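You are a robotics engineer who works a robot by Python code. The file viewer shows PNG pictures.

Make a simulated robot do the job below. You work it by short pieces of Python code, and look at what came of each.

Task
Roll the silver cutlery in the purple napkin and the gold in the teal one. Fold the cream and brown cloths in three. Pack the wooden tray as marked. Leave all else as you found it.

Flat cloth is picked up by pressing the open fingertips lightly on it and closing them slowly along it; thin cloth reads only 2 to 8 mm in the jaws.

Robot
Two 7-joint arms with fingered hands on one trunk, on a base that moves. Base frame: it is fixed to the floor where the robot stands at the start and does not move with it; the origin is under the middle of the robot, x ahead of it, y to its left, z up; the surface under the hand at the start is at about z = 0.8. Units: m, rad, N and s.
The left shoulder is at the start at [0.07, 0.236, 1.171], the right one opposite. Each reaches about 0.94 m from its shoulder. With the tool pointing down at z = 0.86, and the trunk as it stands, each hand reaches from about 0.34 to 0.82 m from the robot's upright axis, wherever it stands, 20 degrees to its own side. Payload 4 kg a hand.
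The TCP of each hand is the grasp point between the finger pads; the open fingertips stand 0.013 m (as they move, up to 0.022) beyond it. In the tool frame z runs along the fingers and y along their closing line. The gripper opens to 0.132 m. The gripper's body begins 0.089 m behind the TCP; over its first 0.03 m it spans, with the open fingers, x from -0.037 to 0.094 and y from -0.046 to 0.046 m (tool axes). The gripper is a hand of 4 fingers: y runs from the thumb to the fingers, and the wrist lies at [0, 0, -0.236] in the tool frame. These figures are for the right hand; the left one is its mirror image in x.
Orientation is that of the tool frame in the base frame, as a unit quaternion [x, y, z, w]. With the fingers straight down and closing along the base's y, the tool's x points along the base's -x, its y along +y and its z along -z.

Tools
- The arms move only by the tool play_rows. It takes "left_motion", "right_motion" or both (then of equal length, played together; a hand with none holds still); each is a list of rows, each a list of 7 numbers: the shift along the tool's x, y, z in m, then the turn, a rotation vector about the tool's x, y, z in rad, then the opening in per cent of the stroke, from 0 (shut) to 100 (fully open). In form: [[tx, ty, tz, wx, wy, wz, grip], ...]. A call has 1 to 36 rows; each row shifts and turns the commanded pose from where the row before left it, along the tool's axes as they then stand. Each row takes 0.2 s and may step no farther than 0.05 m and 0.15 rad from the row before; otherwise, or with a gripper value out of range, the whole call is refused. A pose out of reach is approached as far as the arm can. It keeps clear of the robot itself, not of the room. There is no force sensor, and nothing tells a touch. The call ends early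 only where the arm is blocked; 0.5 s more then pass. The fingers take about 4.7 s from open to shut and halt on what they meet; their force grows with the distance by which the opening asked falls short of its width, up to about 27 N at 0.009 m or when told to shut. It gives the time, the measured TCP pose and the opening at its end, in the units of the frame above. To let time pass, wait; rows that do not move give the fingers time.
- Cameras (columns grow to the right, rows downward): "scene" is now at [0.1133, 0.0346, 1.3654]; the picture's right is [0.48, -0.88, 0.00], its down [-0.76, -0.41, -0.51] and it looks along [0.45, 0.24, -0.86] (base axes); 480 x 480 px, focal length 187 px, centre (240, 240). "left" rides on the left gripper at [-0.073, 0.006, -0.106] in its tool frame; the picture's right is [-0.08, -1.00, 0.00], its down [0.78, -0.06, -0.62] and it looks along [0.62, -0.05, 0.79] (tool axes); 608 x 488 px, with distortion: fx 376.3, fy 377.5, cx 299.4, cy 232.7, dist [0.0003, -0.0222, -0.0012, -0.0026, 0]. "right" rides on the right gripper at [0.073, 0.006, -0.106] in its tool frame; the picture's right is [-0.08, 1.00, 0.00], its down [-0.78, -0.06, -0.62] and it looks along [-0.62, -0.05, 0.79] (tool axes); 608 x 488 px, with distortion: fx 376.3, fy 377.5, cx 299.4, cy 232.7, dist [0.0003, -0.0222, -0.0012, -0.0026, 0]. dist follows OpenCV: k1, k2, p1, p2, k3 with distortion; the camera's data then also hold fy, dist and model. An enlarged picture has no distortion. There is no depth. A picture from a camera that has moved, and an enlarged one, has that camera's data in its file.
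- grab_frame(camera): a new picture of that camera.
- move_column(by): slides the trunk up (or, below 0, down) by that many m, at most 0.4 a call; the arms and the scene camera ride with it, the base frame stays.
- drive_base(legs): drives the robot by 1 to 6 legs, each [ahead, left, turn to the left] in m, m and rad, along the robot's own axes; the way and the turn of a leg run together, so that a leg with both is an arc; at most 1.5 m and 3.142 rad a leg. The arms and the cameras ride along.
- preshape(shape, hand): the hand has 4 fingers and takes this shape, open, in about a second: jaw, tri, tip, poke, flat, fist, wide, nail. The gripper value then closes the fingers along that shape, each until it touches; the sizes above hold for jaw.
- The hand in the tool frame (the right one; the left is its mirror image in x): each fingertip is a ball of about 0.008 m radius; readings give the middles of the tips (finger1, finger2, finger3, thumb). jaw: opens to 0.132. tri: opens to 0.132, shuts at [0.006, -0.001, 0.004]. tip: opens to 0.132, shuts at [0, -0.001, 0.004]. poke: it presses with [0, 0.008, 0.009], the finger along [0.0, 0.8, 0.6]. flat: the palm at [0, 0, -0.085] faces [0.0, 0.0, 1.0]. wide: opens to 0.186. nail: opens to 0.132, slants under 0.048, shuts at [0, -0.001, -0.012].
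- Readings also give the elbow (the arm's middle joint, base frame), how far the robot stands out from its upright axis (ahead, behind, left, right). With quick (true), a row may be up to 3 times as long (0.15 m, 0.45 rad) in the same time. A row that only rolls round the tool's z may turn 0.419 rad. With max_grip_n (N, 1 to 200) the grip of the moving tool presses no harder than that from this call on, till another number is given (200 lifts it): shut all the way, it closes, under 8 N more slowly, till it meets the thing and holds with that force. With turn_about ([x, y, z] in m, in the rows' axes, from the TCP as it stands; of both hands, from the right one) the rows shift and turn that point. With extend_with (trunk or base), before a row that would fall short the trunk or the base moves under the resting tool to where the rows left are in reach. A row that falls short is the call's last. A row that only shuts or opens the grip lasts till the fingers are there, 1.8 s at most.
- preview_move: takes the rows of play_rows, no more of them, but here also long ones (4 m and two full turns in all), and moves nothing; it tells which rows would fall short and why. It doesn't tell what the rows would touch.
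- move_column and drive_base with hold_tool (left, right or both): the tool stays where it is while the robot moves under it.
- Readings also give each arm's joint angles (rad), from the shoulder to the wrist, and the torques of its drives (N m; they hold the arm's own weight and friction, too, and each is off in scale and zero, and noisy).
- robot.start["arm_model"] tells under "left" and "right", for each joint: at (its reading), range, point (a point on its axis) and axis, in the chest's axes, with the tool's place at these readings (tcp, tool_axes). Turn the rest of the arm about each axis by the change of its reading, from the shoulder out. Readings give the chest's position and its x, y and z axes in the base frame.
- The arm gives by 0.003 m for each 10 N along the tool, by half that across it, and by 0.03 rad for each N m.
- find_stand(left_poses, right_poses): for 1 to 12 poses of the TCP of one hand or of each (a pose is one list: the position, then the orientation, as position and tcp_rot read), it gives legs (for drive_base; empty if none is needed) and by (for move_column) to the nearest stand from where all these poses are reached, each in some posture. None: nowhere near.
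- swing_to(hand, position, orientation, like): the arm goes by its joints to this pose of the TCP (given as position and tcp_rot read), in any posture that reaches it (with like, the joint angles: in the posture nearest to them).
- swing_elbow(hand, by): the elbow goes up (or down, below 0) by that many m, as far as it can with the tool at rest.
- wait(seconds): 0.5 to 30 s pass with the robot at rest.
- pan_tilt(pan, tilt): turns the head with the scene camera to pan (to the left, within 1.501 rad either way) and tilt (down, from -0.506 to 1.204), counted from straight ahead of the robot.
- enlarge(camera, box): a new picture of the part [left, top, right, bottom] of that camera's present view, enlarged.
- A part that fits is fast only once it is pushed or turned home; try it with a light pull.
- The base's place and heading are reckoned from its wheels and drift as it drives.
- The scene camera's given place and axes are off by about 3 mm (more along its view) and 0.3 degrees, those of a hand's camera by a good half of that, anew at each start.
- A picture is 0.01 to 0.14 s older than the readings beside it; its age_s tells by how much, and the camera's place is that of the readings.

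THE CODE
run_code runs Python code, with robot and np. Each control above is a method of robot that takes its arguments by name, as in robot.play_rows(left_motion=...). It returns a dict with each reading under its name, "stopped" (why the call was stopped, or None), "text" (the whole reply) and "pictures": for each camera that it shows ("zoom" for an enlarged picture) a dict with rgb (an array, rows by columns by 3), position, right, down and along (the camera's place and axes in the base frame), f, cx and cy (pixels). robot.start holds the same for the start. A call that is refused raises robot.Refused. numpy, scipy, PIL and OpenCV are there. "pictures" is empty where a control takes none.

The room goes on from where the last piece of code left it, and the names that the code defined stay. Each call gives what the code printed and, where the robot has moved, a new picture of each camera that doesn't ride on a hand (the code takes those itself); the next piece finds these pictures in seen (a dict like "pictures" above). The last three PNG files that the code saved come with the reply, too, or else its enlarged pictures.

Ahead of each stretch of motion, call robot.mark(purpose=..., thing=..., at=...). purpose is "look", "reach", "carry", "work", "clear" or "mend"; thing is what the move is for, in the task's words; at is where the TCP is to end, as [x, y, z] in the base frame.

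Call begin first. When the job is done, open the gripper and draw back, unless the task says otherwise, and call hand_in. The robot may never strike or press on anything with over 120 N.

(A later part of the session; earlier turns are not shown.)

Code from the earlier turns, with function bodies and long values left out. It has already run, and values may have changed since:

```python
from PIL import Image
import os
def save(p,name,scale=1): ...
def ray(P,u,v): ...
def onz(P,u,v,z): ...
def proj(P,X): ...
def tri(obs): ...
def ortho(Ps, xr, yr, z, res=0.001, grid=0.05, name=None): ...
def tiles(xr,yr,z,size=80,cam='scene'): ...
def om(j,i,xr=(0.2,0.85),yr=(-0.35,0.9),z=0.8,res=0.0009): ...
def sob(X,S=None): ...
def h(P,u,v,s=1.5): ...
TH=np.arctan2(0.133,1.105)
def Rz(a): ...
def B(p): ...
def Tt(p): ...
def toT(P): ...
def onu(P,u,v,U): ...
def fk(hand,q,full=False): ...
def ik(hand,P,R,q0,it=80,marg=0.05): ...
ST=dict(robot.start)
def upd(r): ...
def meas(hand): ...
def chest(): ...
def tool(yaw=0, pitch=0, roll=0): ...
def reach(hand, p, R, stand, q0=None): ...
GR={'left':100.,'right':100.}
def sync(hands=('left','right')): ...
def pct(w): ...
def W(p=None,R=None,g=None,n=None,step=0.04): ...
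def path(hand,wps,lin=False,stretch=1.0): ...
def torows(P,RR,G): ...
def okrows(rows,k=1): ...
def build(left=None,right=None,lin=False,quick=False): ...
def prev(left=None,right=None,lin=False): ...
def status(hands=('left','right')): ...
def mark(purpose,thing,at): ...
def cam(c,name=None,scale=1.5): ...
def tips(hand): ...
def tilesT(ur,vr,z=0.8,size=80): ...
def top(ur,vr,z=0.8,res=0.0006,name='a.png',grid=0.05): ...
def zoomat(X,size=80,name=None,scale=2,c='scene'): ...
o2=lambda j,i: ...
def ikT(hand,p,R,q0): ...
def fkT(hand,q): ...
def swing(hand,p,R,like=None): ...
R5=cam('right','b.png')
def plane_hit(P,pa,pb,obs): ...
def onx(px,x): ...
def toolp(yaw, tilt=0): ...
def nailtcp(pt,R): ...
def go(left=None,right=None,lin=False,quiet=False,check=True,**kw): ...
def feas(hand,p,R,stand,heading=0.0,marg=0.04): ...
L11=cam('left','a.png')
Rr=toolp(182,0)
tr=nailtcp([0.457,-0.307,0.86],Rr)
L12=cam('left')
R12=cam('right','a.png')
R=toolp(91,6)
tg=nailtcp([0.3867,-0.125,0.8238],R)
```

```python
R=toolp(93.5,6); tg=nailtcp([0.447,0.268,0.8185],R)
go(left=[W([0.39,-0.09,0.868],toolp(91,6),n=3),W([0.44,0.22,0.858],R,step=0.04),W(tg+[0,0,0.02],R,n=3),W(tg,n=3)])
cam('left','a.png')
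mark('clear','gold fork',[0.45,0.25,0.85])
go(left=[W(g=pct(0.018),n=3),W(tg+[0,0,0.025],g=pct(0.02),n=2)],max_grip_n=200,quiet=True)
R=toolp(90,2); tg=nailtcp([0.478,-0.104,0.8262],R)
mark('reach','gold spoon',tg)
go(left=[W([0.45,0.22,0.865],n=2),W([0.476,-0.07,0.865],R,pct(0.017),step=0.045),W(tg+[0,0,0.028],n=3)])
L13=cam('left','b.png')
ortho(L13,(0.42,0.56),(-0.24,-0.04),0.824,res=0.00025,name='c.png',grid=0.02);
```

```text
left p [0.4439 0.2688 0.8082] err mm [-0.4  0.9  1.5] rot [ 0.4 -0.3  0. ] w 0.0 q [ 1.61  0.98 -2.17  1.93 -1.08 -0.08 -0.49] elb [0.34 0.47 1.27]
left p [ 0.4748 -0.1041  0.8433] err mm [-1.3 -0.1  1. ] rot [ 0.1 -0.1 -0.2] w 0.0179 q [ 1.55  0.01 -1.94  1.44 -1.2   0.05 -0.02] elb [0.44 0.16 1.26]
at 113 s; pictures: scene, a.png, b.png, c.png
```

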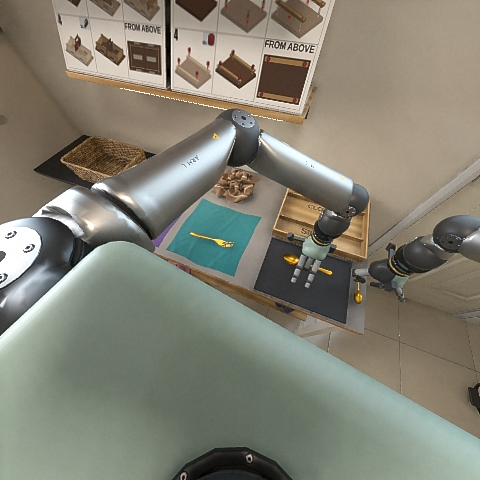

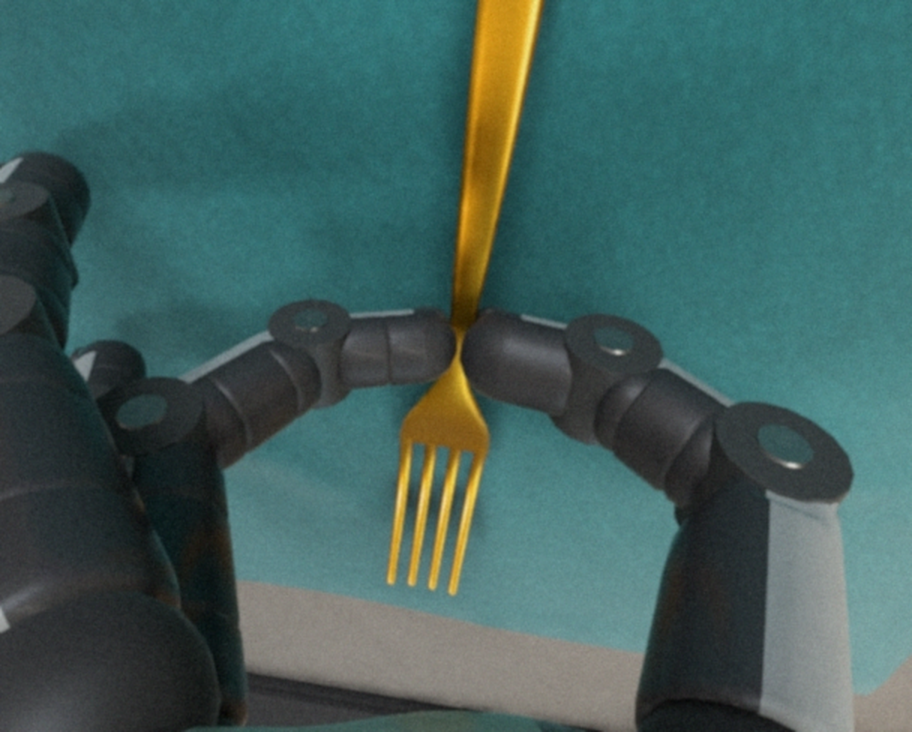

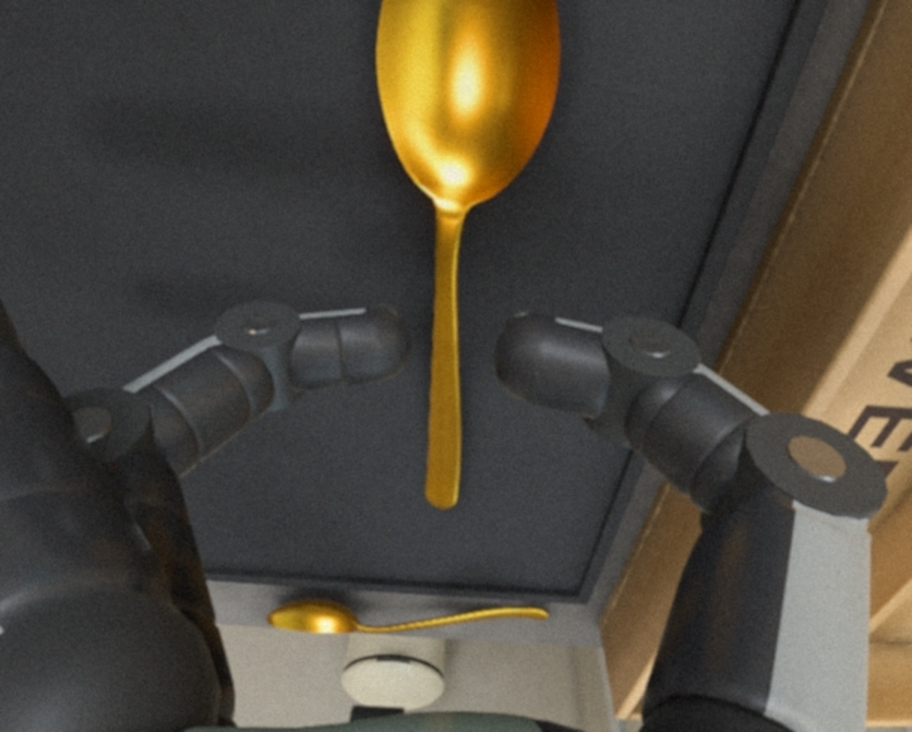

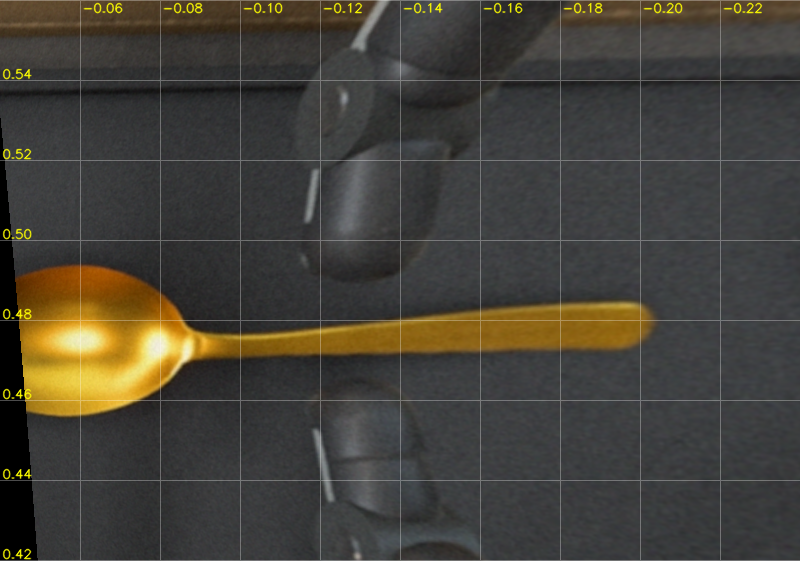

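```python
R=toolp(93,4); tg=nailtcp([0.4752,-0.101,0.8255],R)
Rr=toolp(182,-3); tr=nailtcp([0.457,-0.3063,0.8133],Rr)
go(left=[W(tg+[0,0,0.008],R,pct(0.015),n=3),W(tg,n=2)],right=[W(tr+[0,0,0.008],Rr,pct(0.014),n=3),W(tr,n=2)])
print(tips('right').round(4))
go(left=[W(g=0,n=1),W(n=3)],right=[W(g=0,n=1),W(n=3)],max_grip_n=5)
save(toT(robot.enlarge(camera='right',box=[200,90,400,310])['pictures']['zoom']),'a.png',1.2)
mark('carry','gold spoon',[0.425,0.29,0.81])
go(left=[W(tg+[0,0,0.032],n=4)],right=[W(tr+[0,0,0.032],n=4)])
cam('left','b.png');cam('right','c.png');
```

```text
left p [ 0.4715 -0.1012  0.8147] err mm [-1.4 -0.   1.1] rot [ 0.2 -0.1 -0.1] w 0.0154 q [ 1.49  0.   -1.96  1.38 -1.18  0.06 -0.01] elb [0.44 0.16 1.24]
right p [ 0.4573 -0.3081  0.8021] err mm [ 0.2 -0.9  0.9] rot [-0.1 -0.2 -0. ] w 0.0139 q [ 1.61  0.75 -2.17  1.76 -0.96 -0.04 -2.32] elb [ 0.29 -0.49  1.27]
[[ 0.4835 -0.4075  0.8075]
 [ 0.4585 -0.3223  0.8118]
 [ 0.4377 -0.411   0.8082]
 [ 0.4578 -0.2917  0.8158]]
left p [ 0.4714 -0.1012  0.815 ] err mm [-1.5 -0.   1.4] rot [ 0.2 -0.1 -0.1] w 0.0004 q [ 1.49  0.   -1.96  1.38 -1.18  0.06 -0.01] elb [0.44 0.16 1.24]
right p [ 0.4568 -0.3076  0.8024] err mm [-0.2 -0.4  1.2] rot [-0.1 -0.2 -0. ] w 0.0001 q [ 1.61  0.75 -2.17  1.76 -0.96 -0.04 -2.31] elb [ 0.29 -0.49  1.27]
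left p [ 0.4714 -0.1009  0.8463] err mm [-1.4  0.3  0.7] rot [ 0.2 -0.1 -0.1] w 0.0 q [ 1.55  0.02 -1.93  1.44 -1.21  0.09  0.03] elb [0.44 0.16 1.26]
right p [ 0.4567 -0.308   0.8346] err mm [-0.4 -0.8  1.4] rot [-0.1 -0.3 -0. ] w 0.0 q [ 1.68  0.78 -2.15  1.82 -1.02 -0.02 -2.29] elb [ 0.28 -0.5   1.29]
at 118 s; pictures: scene, a.png, b.png, c.png
```

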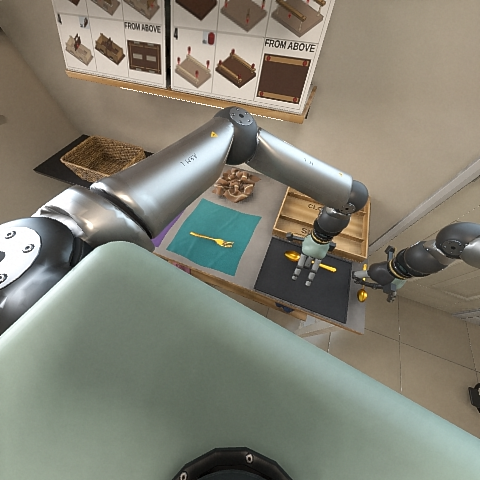

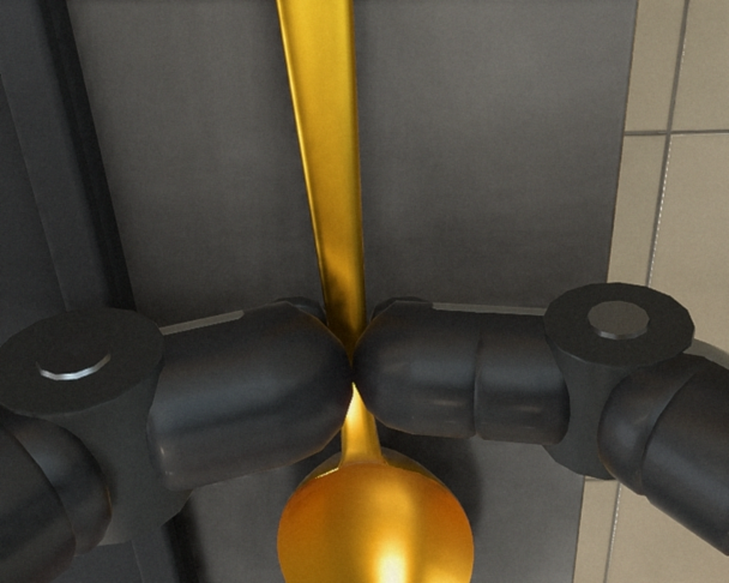

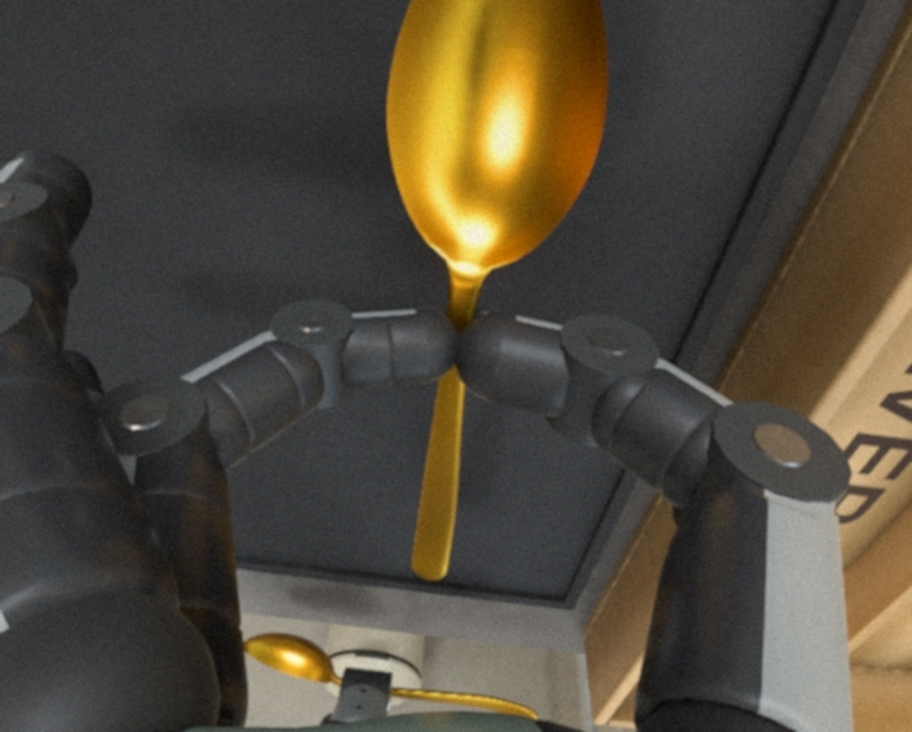

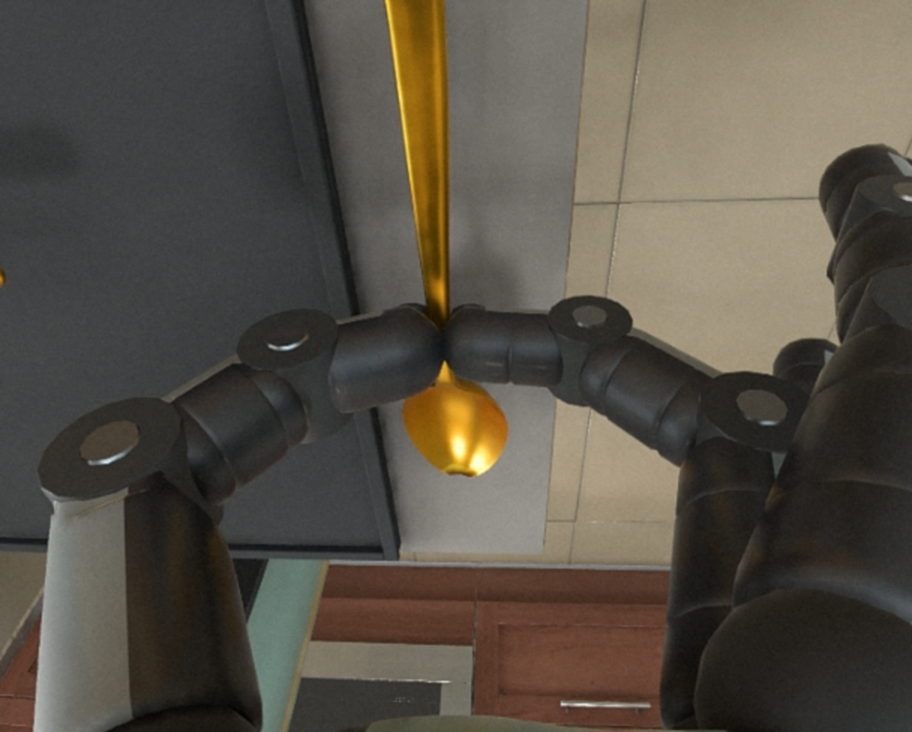

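```python
R=toolp(93,3); tg=nailtcp([0.425,0.289,0.8222],R)
go(left=[W([0.47,-0.07,0.868],n=3),W([0.428,0.24,0.862],R,step=0.04),W(tg+[0,0,0.02],R,n=3),W(tg,n=3)],
   right=[W([0.455,-0.29,0.86],n=3),W([0.44,-0.08,0.875],toolp(90,3),n=14)])
cam('left','a.png')
mark('clear','gold spoon',[0.42,0.40,0.90])
go(left=[W(g=pct(0.018),n=3),W(tg+[0,0,0.025],g=pct(0.022),n=2),W([0.425,0.36,0.90],toolp(90,0),g=pct(0.03),n=3)],max_grip_n=200)
L14=cam('left'); cam('right','b.png')
ortho(L14,(0.32,0.52),(0.11,0.44),0.812,res=0.0003,name='c.png',grid=0.02);
```

```text
left p [0.422  0.2904 0.812 ] err mm [-0.8  1.6  1.7] rot [-0.1 -0.2 -0. ] w 0.0 q [ 1.61  1.11 -2.16  2.04 -1.08 -0.18 -0.53] elb [0.31 0.5  1.27]
right p [ 0.4391 -0.0788  0.8758] err mm [-0.9  1.2  0.8] rot [-0.1 -0.1  0.7] w 0.0 q [ 1.64  0.23 -1.94  1.78 -1.23  0.04 -0.16] elb [ 0.38 -0.33  1.29]
left p [0.424  0.3599 0.9011] err mm [-1.  -0.1  1.1] rot [ 0.1 -0.1 -0.2] w 0.0284 q [ 1.82  1.4  -2.06  2.14 -1.34 -0.1  -0.73] elb [0.22 0.55 1.29]
at 127 s; pictures: scene, a.png, b.png, c.png
```

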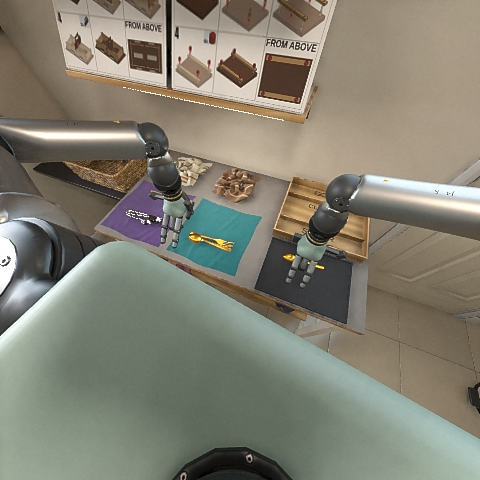

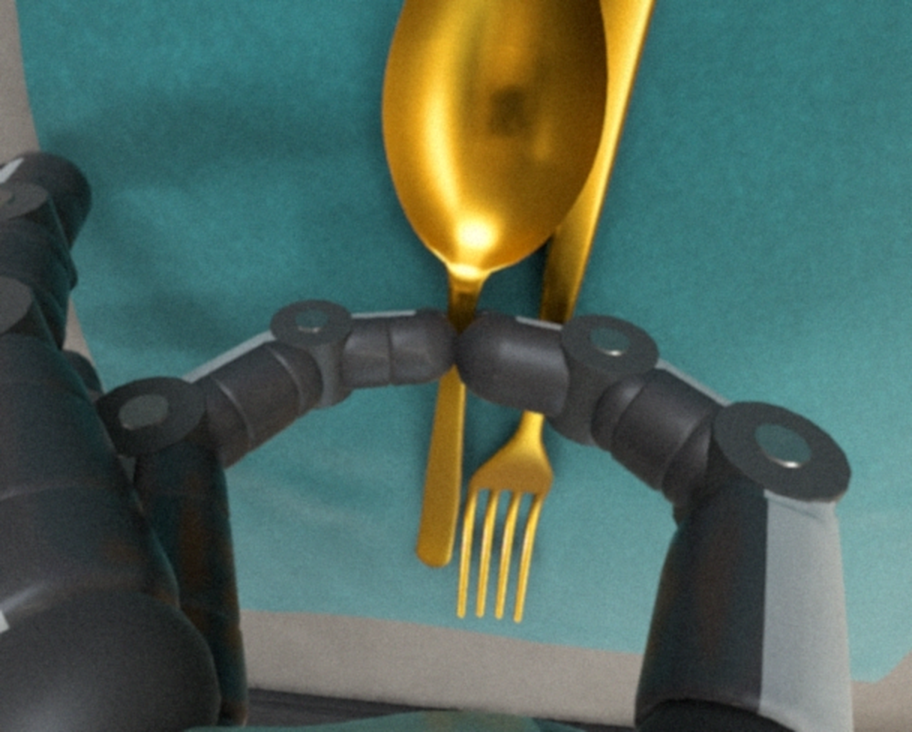

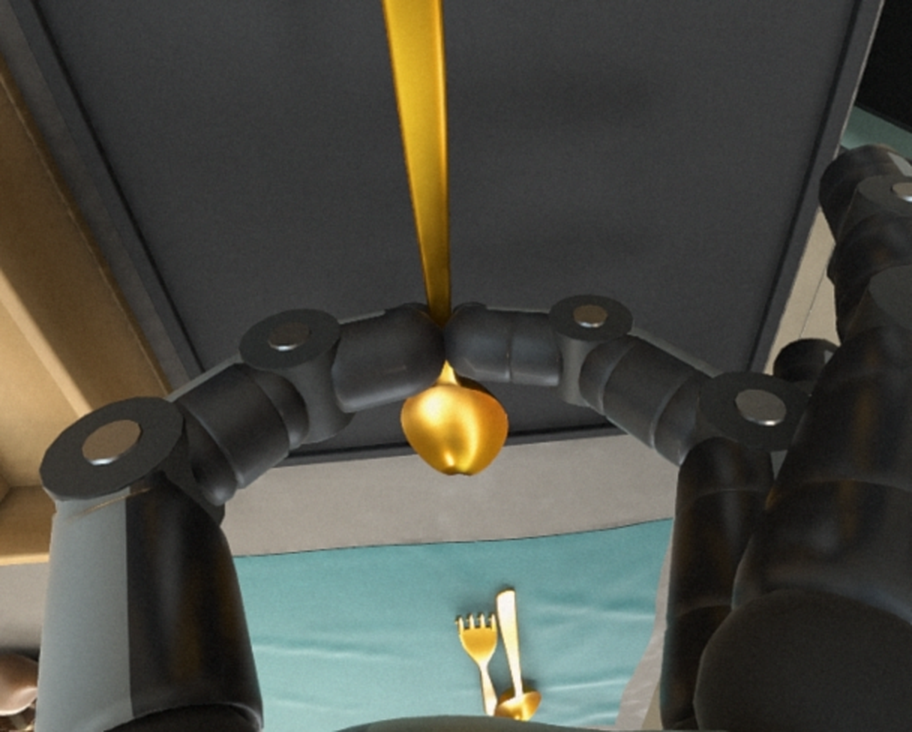

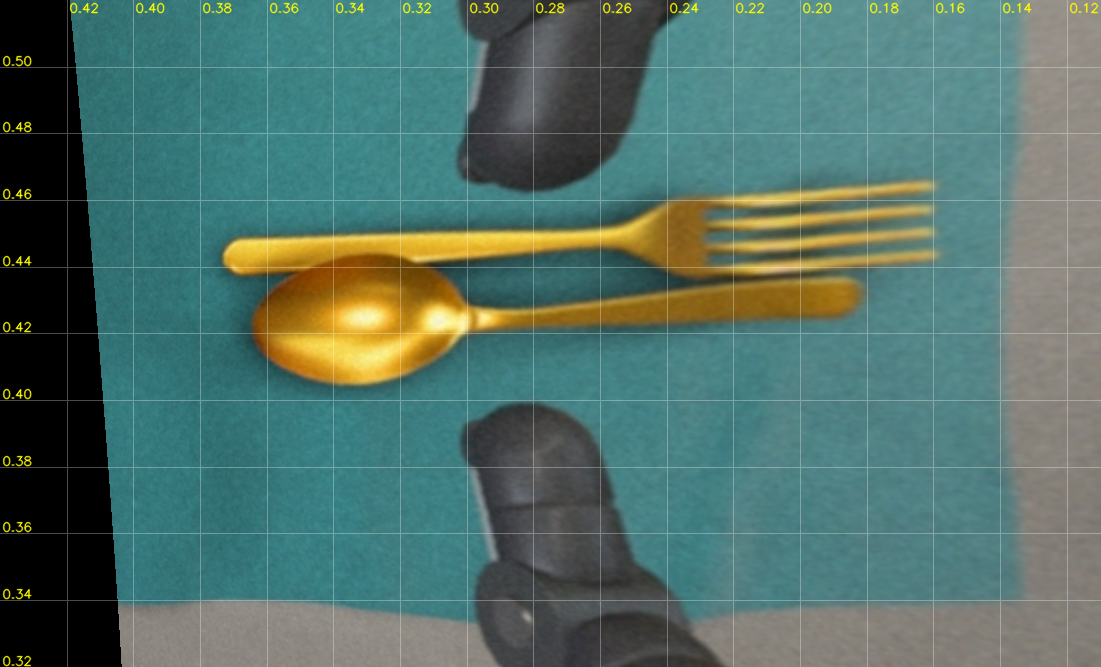

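```python
def sweep(hand,d,zc,dv,z=0.83,yaw=90,roll=0):
    p=np.array([d,dv,z]); st=np.array([0,0,zc])
    q0,e=feas(hand,p,tool(yaw,0,roll),st)
    if e>1e-3: return None
    out=[]
    for sg in (1,-1):
        q=q0; last=0
        for a in range(5,91,5):
            q,e=ik(hand,p-st,tool(yaw,sg*a,roll),q,marg=0.04)
            if e>1.5e-3: break
            last=sg*a
        out.append(last)
    return tuple(out)
for zc in (1.07,1.12,1.17,1.22,1.28,1.33):
    print(zc,[(d,sweep('right',d,zc,-0.06)) for d in (0.38,0.42,0.46,0.50,0.54,0.58)])
mark('look','floor beside the table',meas('left')[0])
r=upd(robot.pan_tilt(pan=1.25,tilt=0.9)); 
```

```text
1.07 [(0.38, (20, -55)), (0.42, (35, -45)), (0.46, (55, -40)), (0.5, (60, -30)), (0.54, (65, -25)), (0.58, (70, -20))]
1.12 [(0.38, (25, -55)), (0.42, (45, -45)), (0.46, (50, -40)), (0.5, (55, -35)), (0.54, (60, -25)), (0.58, (65, -20))]
1.17 [(0.38, (40, -55)), (0.42, (45, -45)), (0.46, (50, -40)), (0.5, (55, -35)), (0.54, (60, -25)), (0.58, (65, -20))]
1.22 [(0.38, (35, -55)), (0.42, (40, -45)), (0.46, (50, -40)), (0.5, (55, -30)), (0.54, (60, -25)), (0.58, (90, -20))]
1.28 [(0.38, (35, -50)), (0.42, (40, -45)), (0.46, (45, -35)), (0.5, (50, -30)), (0.54, (90, -25)), (0.58, (90, -15))]
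1.33 [(0.38, (35, -45)), (0.42, (40, -40)), (0.46, (80, -35)), (0.5, (85, -30)), (0.54, (90, -20)), (0.58, (65, -15))]
at 128 s; pictures: scene
```

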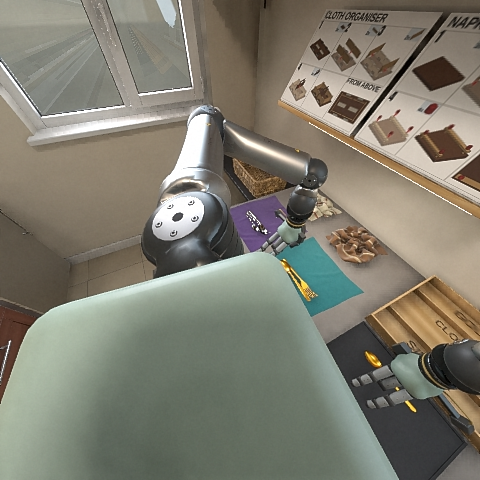

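```python
S=cam('scene')
print('floor/wall',onz(S,75,263,0),onz(S,140,243,0))
Vw=onz(S,75,263,0)[1]
def onv(P,u,v,V):
    o,d=ray(P,u,v); return o+d*(V-o[1])/d[1]
print('sill',onv(S,30,143,Vw-0.08),onv(S,190,122,Vw-0.08), 'corner', onu(S,255,120,0.91))
save(toT(robot.enlarge(camera='scene',box=[0,130,300,370])['pictures']['zoom']),'a.png',2)
print(ST['robot x, y, heading'],ST['stands out'])
```

```text
floor/wall [-0.91001078  1.52858365  0.        ] [-0.33768499  1.51390913  0.        ]
sill [-0.48320292  1.44858365  1.02801278] [0.37357448 1.44858365 0.99559668] corner [0.91       1.53158906 0.90106486]
[0.0036, 0.0004, -0.004] [0.52, 0.29, 0.65, 0.35]
at 128 s; pictures: a.png
```

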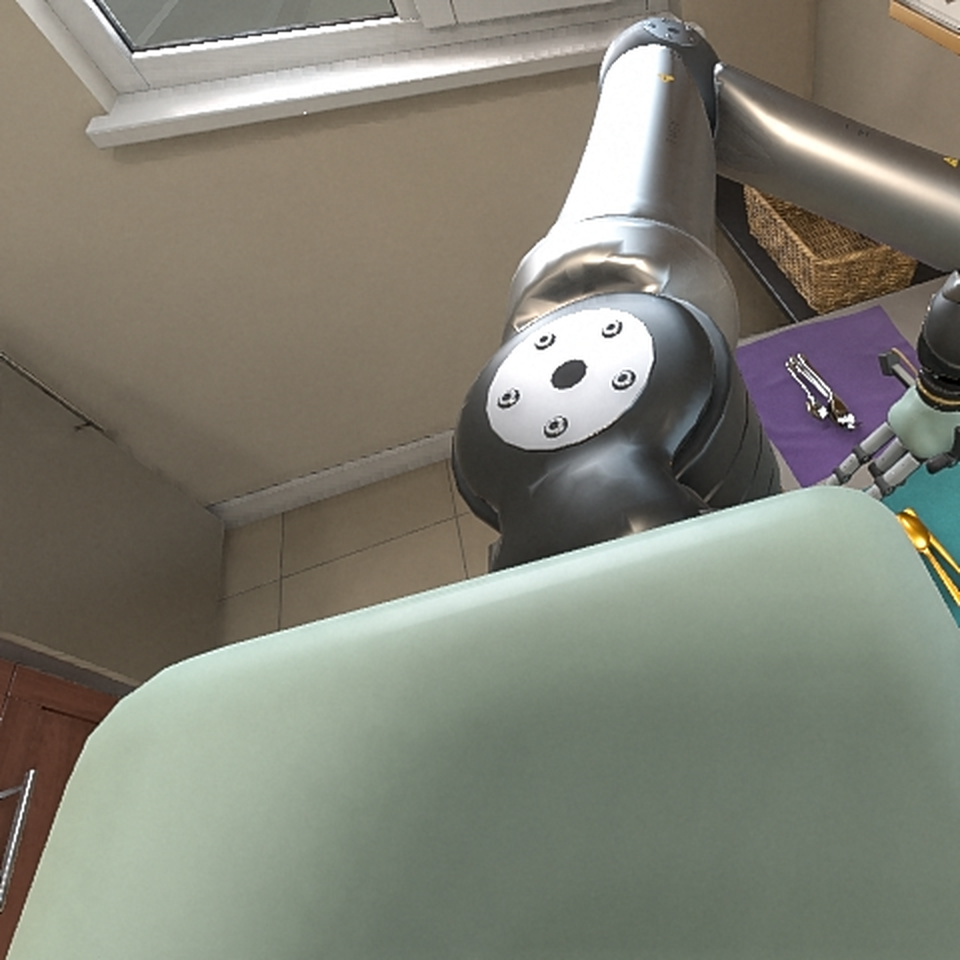

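```python
def stand():
    x,y,hd=ST['robot x, y, heading']; p=Tt([x,y,0]); return p[0],p[1],hd-TH
def drive(u,v,hd=0.0,**kw):
    u0,v0,h0=stand(); th=hd-h0; d=(Rz(-h0)@np.array([u-u0,v-v0,0]))[:2]
    if abs(th)>1e-4:
        V=np.array([[np.sin(th)/th,-(1-np.cos(th))/th],[(1-np.cos(th))/th,np.sin(th)/th]]); d=np.linalg.solve(V,d)
    r=upd(robot.drive_base(legs=[[float(d[0]),float(d[1]),float(th)]],**kw)); sync(); print('stand',np.round(stand(),4)); return r
mark('carry','gold teaspoon',[0.424,0.296,0.875])
drive(-0.02,0.32)
upd(robot.pan_tilt(pan=0.0,tilt=1.035))
status()
R15=cam('right','a.png')
ortho(R15,(0.32,0.52),(0.11,0.44),0.812,res=0.0003,name='c.png',grid=0.02);
```

```text
stand [-0.0248  0.3256  0.0082]
left p [0.3492 0.7351 0.9013] err mm [ 0.2 -0.2  0.2] rot [0. 0. 0.] w 0.0284 q [ 1.82  1.4  -2.06  2.14 -1.34 -0.1  -0.73] elb [0.13 0.9  1.28]
right p [0.4196 0.3016 0.8758] err mm [-0.  -0.3 -0.1] rot [ 0.2  0.  -0. ] w 0.0 q [ 1.64  0.23 -1.93  1.78 -1.23  0.04 -0.16] elb [0.39 0.04 1.29]
at 133 s; pictures: scene, a.png, c.png
```

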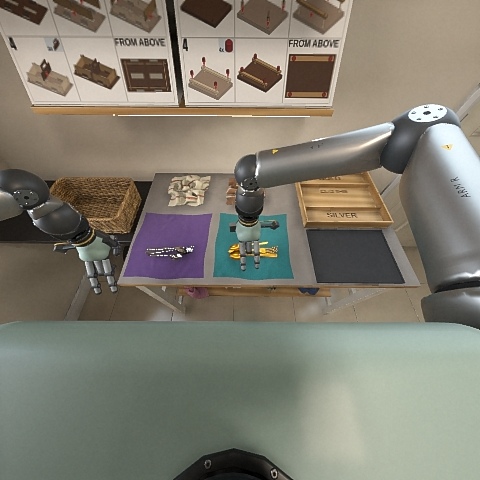

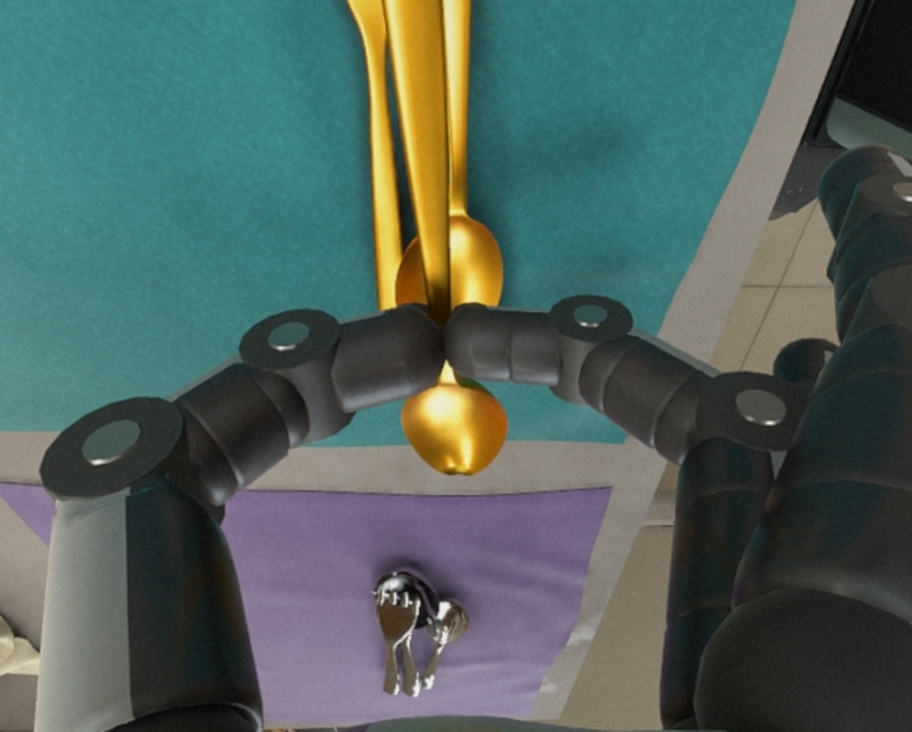

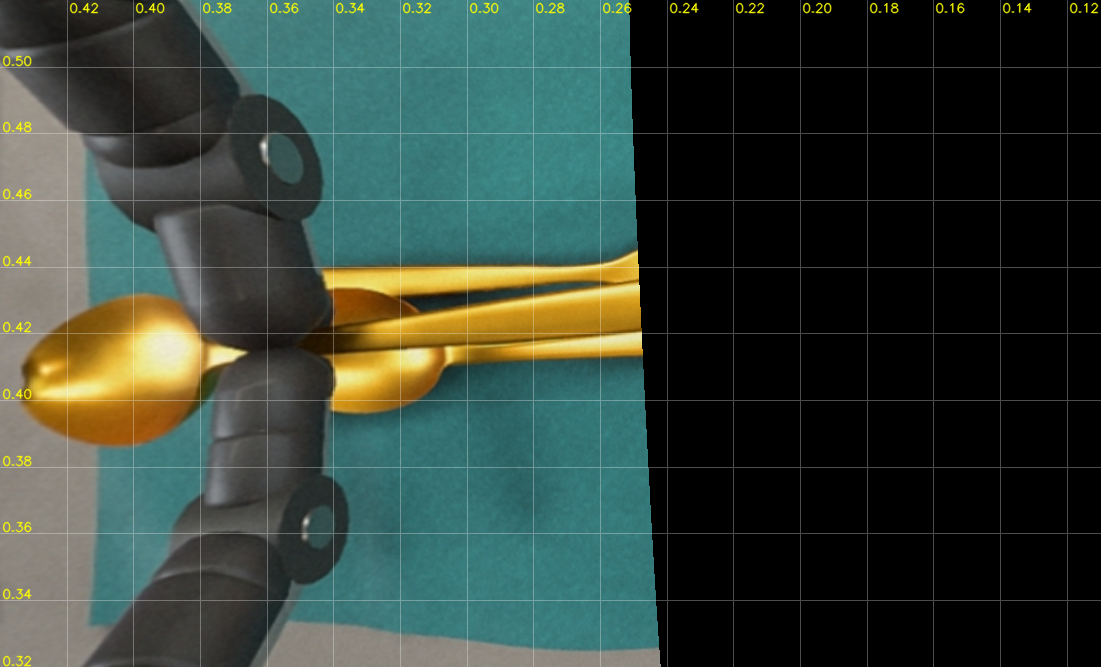

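```python
R=toolp(96,3); tg=nailtcp([0.419,0.304,0.828],R)
go(right=[W(tg+[0,0,0.012],R,n=3),W(tg,n=3)])
cam('right','a.png')
mark('clear','gold teaspoon',[0.40,0.25,0.90])
go(right=[W(g=pct(0.018),n=3),W(tg+[0,0,0.025],g=pct(0.024),n=2),W([0.40,0.25,0.90],toolp(90,0),g=pct(0.03),n=3)],max_grip_n=200)
R16=cam('right','b.png')
ortho(R16,(0.30,0.52),(0.11,0.44),0.812,res=0.0003,name='c.png',grid=0.02);
```

```text
right p [0.4165 0.3014 0.8155] err mm [-0.4 -2.4 -0.6] rot [0.2 0.3 0. ] w 0.0 q [ 1.52  0.21 -1.99  1.69 -1.15 -0.04 -0.2 ] elb [0.39 0.05 1.25]
right p [0.3994 0.2474 0.8993] err mm [-0.6 -2.6 -0.7] rot [ 0.2 -0.2  0.1] w 0.0288 q [ 1.67  0.41 -1.92  2.01 -1.25 -0.05  0.01] elb [ 0.38 -0.02  1.3 ]
at 138 s; pictures: scene, a.png, b.png, c.png
```

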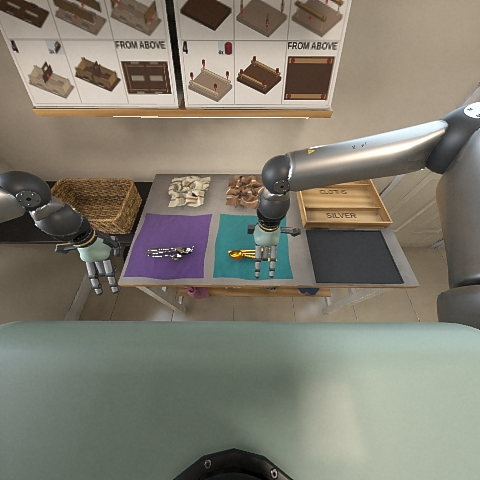

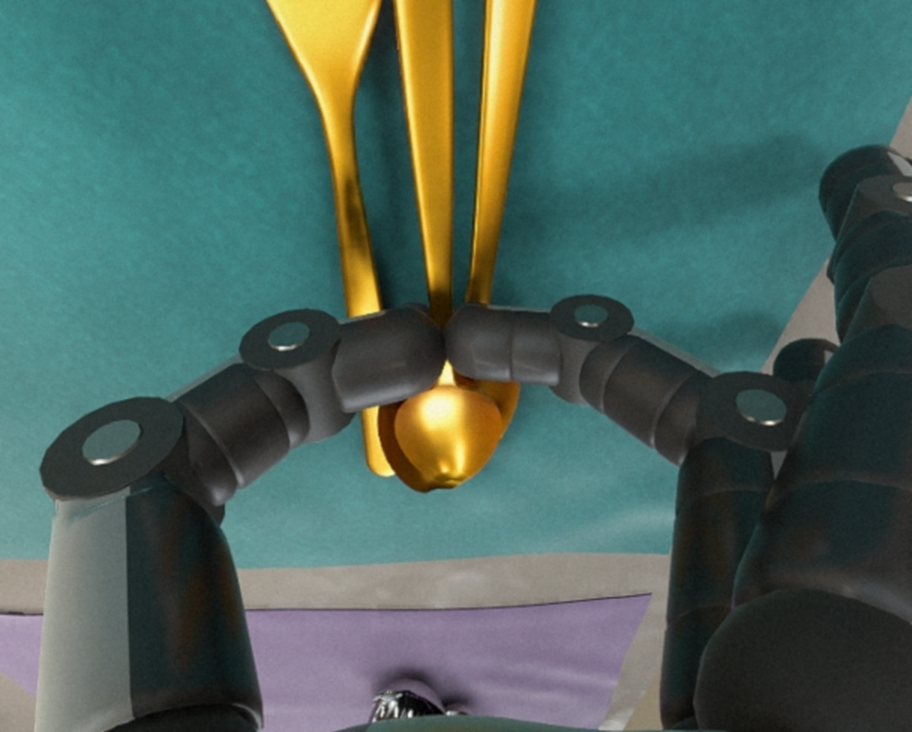

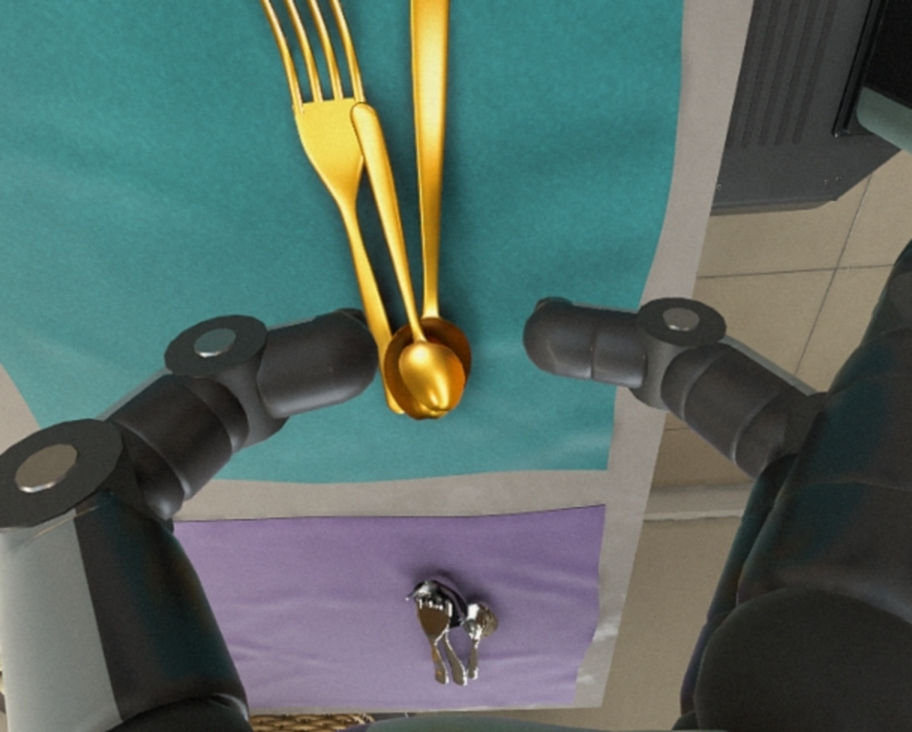

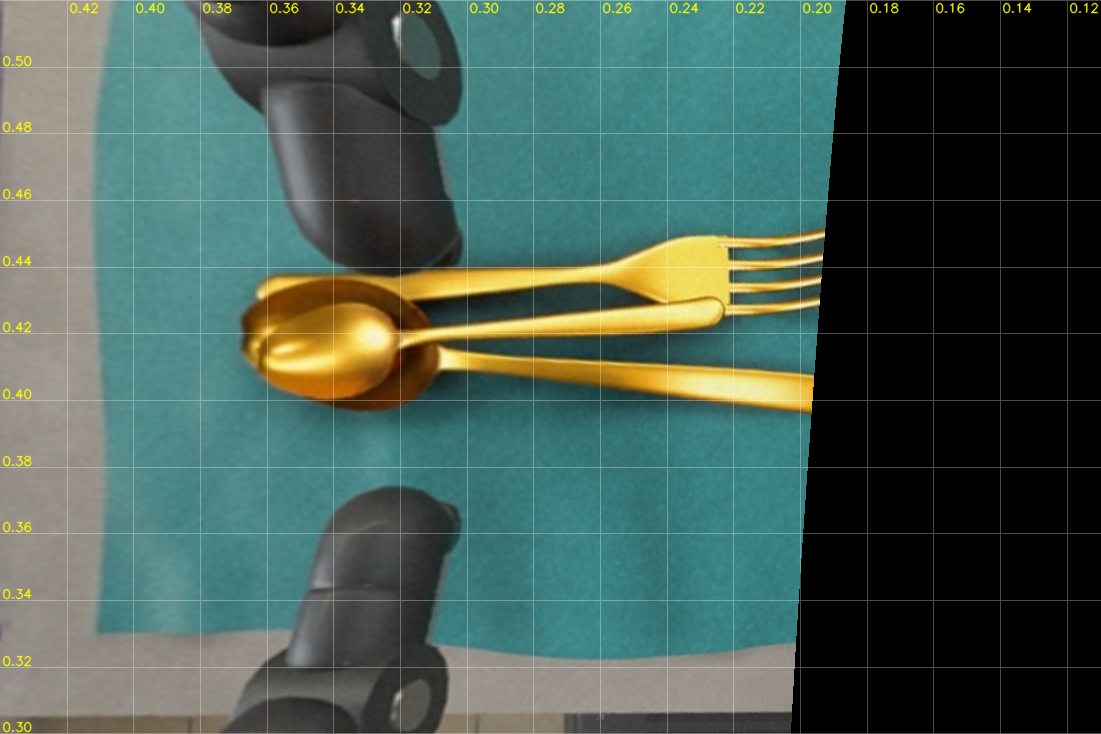

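```python
mark('reach','purple napkin',[0.345,0.61,0.82])
drive(-0.015,0.612)
upd(robot.preshape(shape='jaw',hand='left')); upd(robot.preshape(shape='jaw',hand='right')); GR['left']=GR['right']=100.
status()
Ps=top((0.28,0.92),(0.40,0.82),0.8,name='a.png')
R17=cam('right','b.png');L17=cam('left','c.png')
```

```text
stand [-1.440e-02  6.152e-01  2.000e-04]
left p [0.3639 1.0213 0.9013] err mm [ 0.4 -1.3  0.8] rot [ 0.   0.  -0.1] w 0.1319 q [ 1.81  1.4  -2.07  2.14 -1.32 -0.11 -0.74] elb [0.15 1.19 1.29]
right p [0.4102 0.534  0.8991] err mm [-0.  -1.1 -0.1] rot [ 0.1 -0.1  0. ] w 0.1304 q [ 1.67  0.41 -1.92  2.01 -1.25 -0.05  0.01] elb [0.38 0.27 1.3 ]
at 143 s; pictures: scene, a.png, b.png, c.png
```

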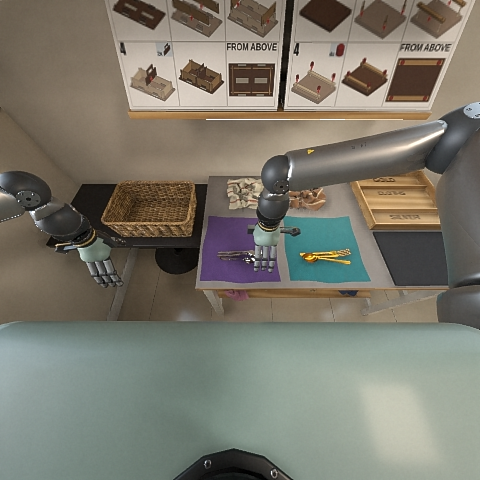

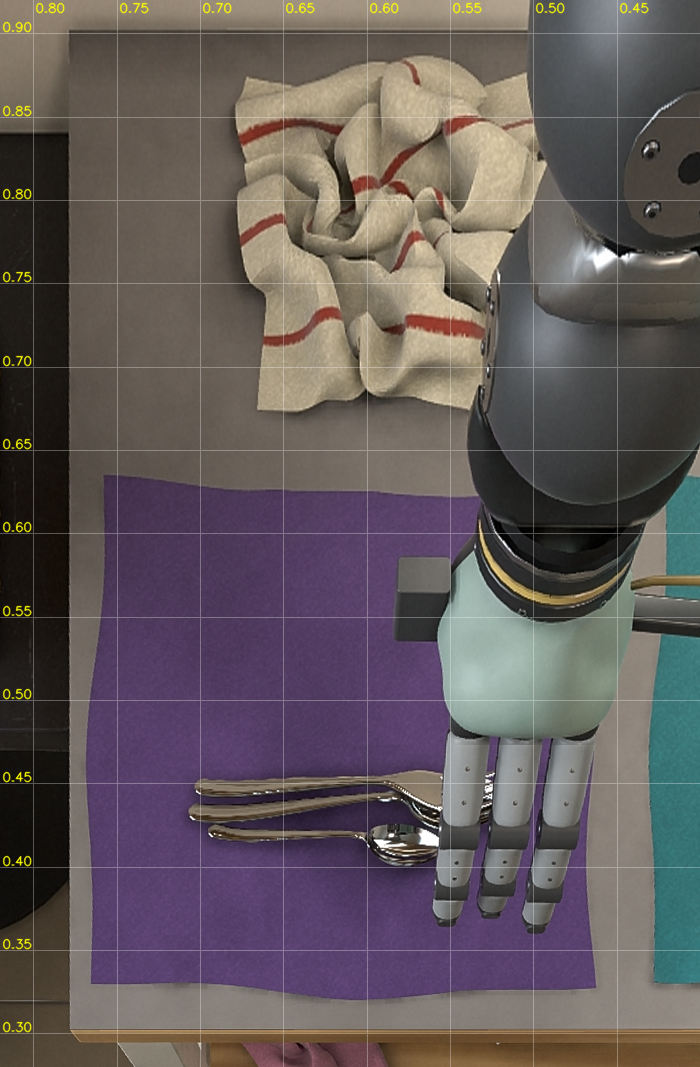

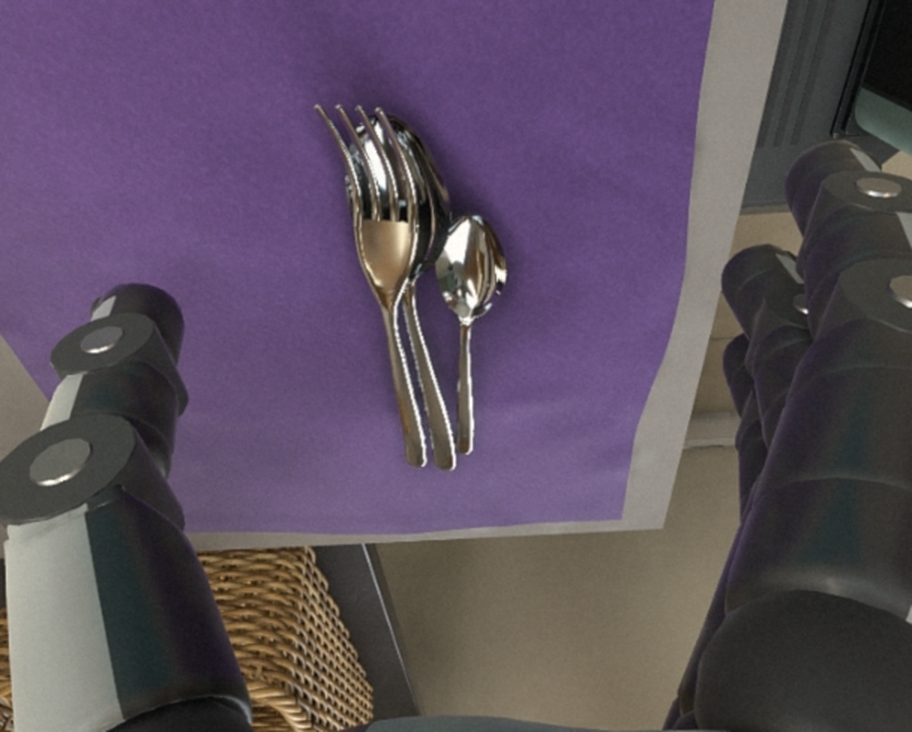

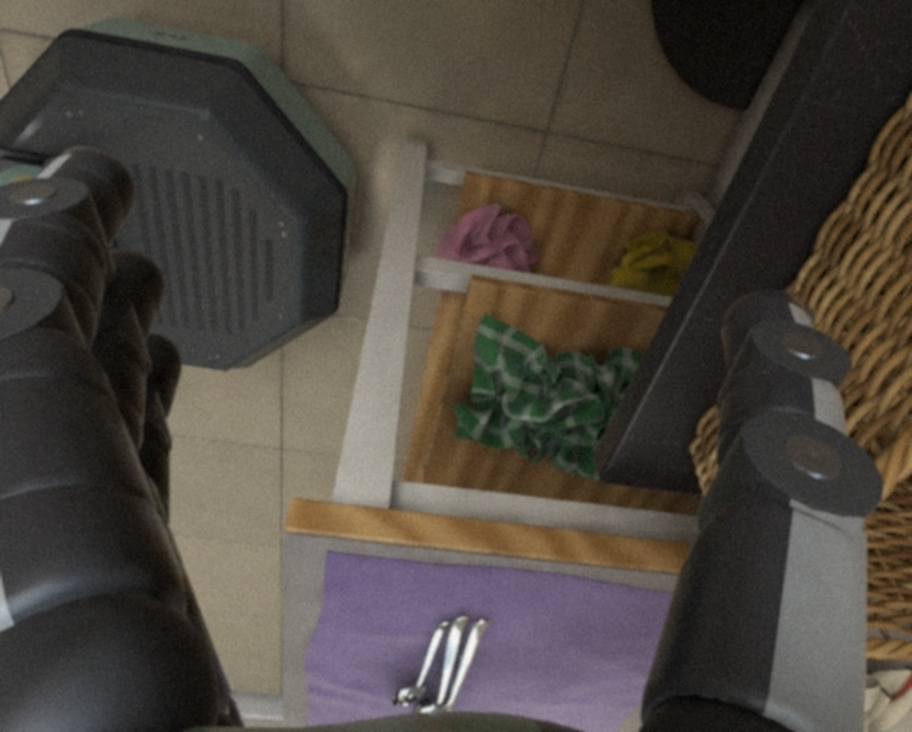

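```python
R=tool(90,0)
go(left=[W([0.345,0.80,0.875],R,pct(0.07),n=11),W([0.336,0.69,0.84],R,pct(0.022),n=9)],
   right=[W([0.37,0.537,0.875],R,pct(0.07),n=11),W([0.333,0.54,0.84],R,pct(0.022),n=9)])
L18=cam('left','a.png');R18=cam('right','b.png')
a=ortho(L18,(0.28,0.48),(0.6,0.78),0.801,res=0.0003,name='t1.png',grid=0.02);b=ortho(R18,(0.28,0.48),(0.45,0.63),0.801,res=0.0003,name='t2.png',grid=0.02)
def side(names,out):
    ims=[Image.open(n) for n in names]; im=Image.new('RGB',(sum(i.width for i in ims),max(i.height for i in ims))); x=0
    for i in ims: im.paste(i,(x,0)); x+=i.width
    im.save(out)
    for n in names:
        if n!=out: os.remove(n)
side(['t1.png','t2.png'],'c.png')
print(tips('left').round(4),tips('right').round(4))
```

```text
left p [0.3364 0.6898 0.8404] err mm [ 0.4 -0.2  0.4] rot [-0.1  0.1 -0.1] w 0.0236 q [ 1.52  0.38 -1.98  2.14 -1.23 -0.26  0.16] elb [0.39 0.95 1.25]
right p [0.3327 0.5386 0.8394] err mm [-0.3 -1.4 -0.6] rot [0.  0.  0.1] w 0.0222 q [ 1.53  0.36 -1.99  2.14 -1.22 -0.27  0.17] elb [0.39 0.28 1.26]
[[0.3171 0.7131 0.8352]
 [0.3173 0.69   0.8355]
 [0.3176 0.6675 0.8354]
 [0.3577 0.6897 0.8379]] [[0.3135 0.5153 0.8346]
 [0.3135 0.5385 0.8344]
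 [0.3139 0.562  0.8343]
 [0.3527 0.5388 0.836 ]]
at 148 s; pictures: scene, a.png, b.png, c.png
```

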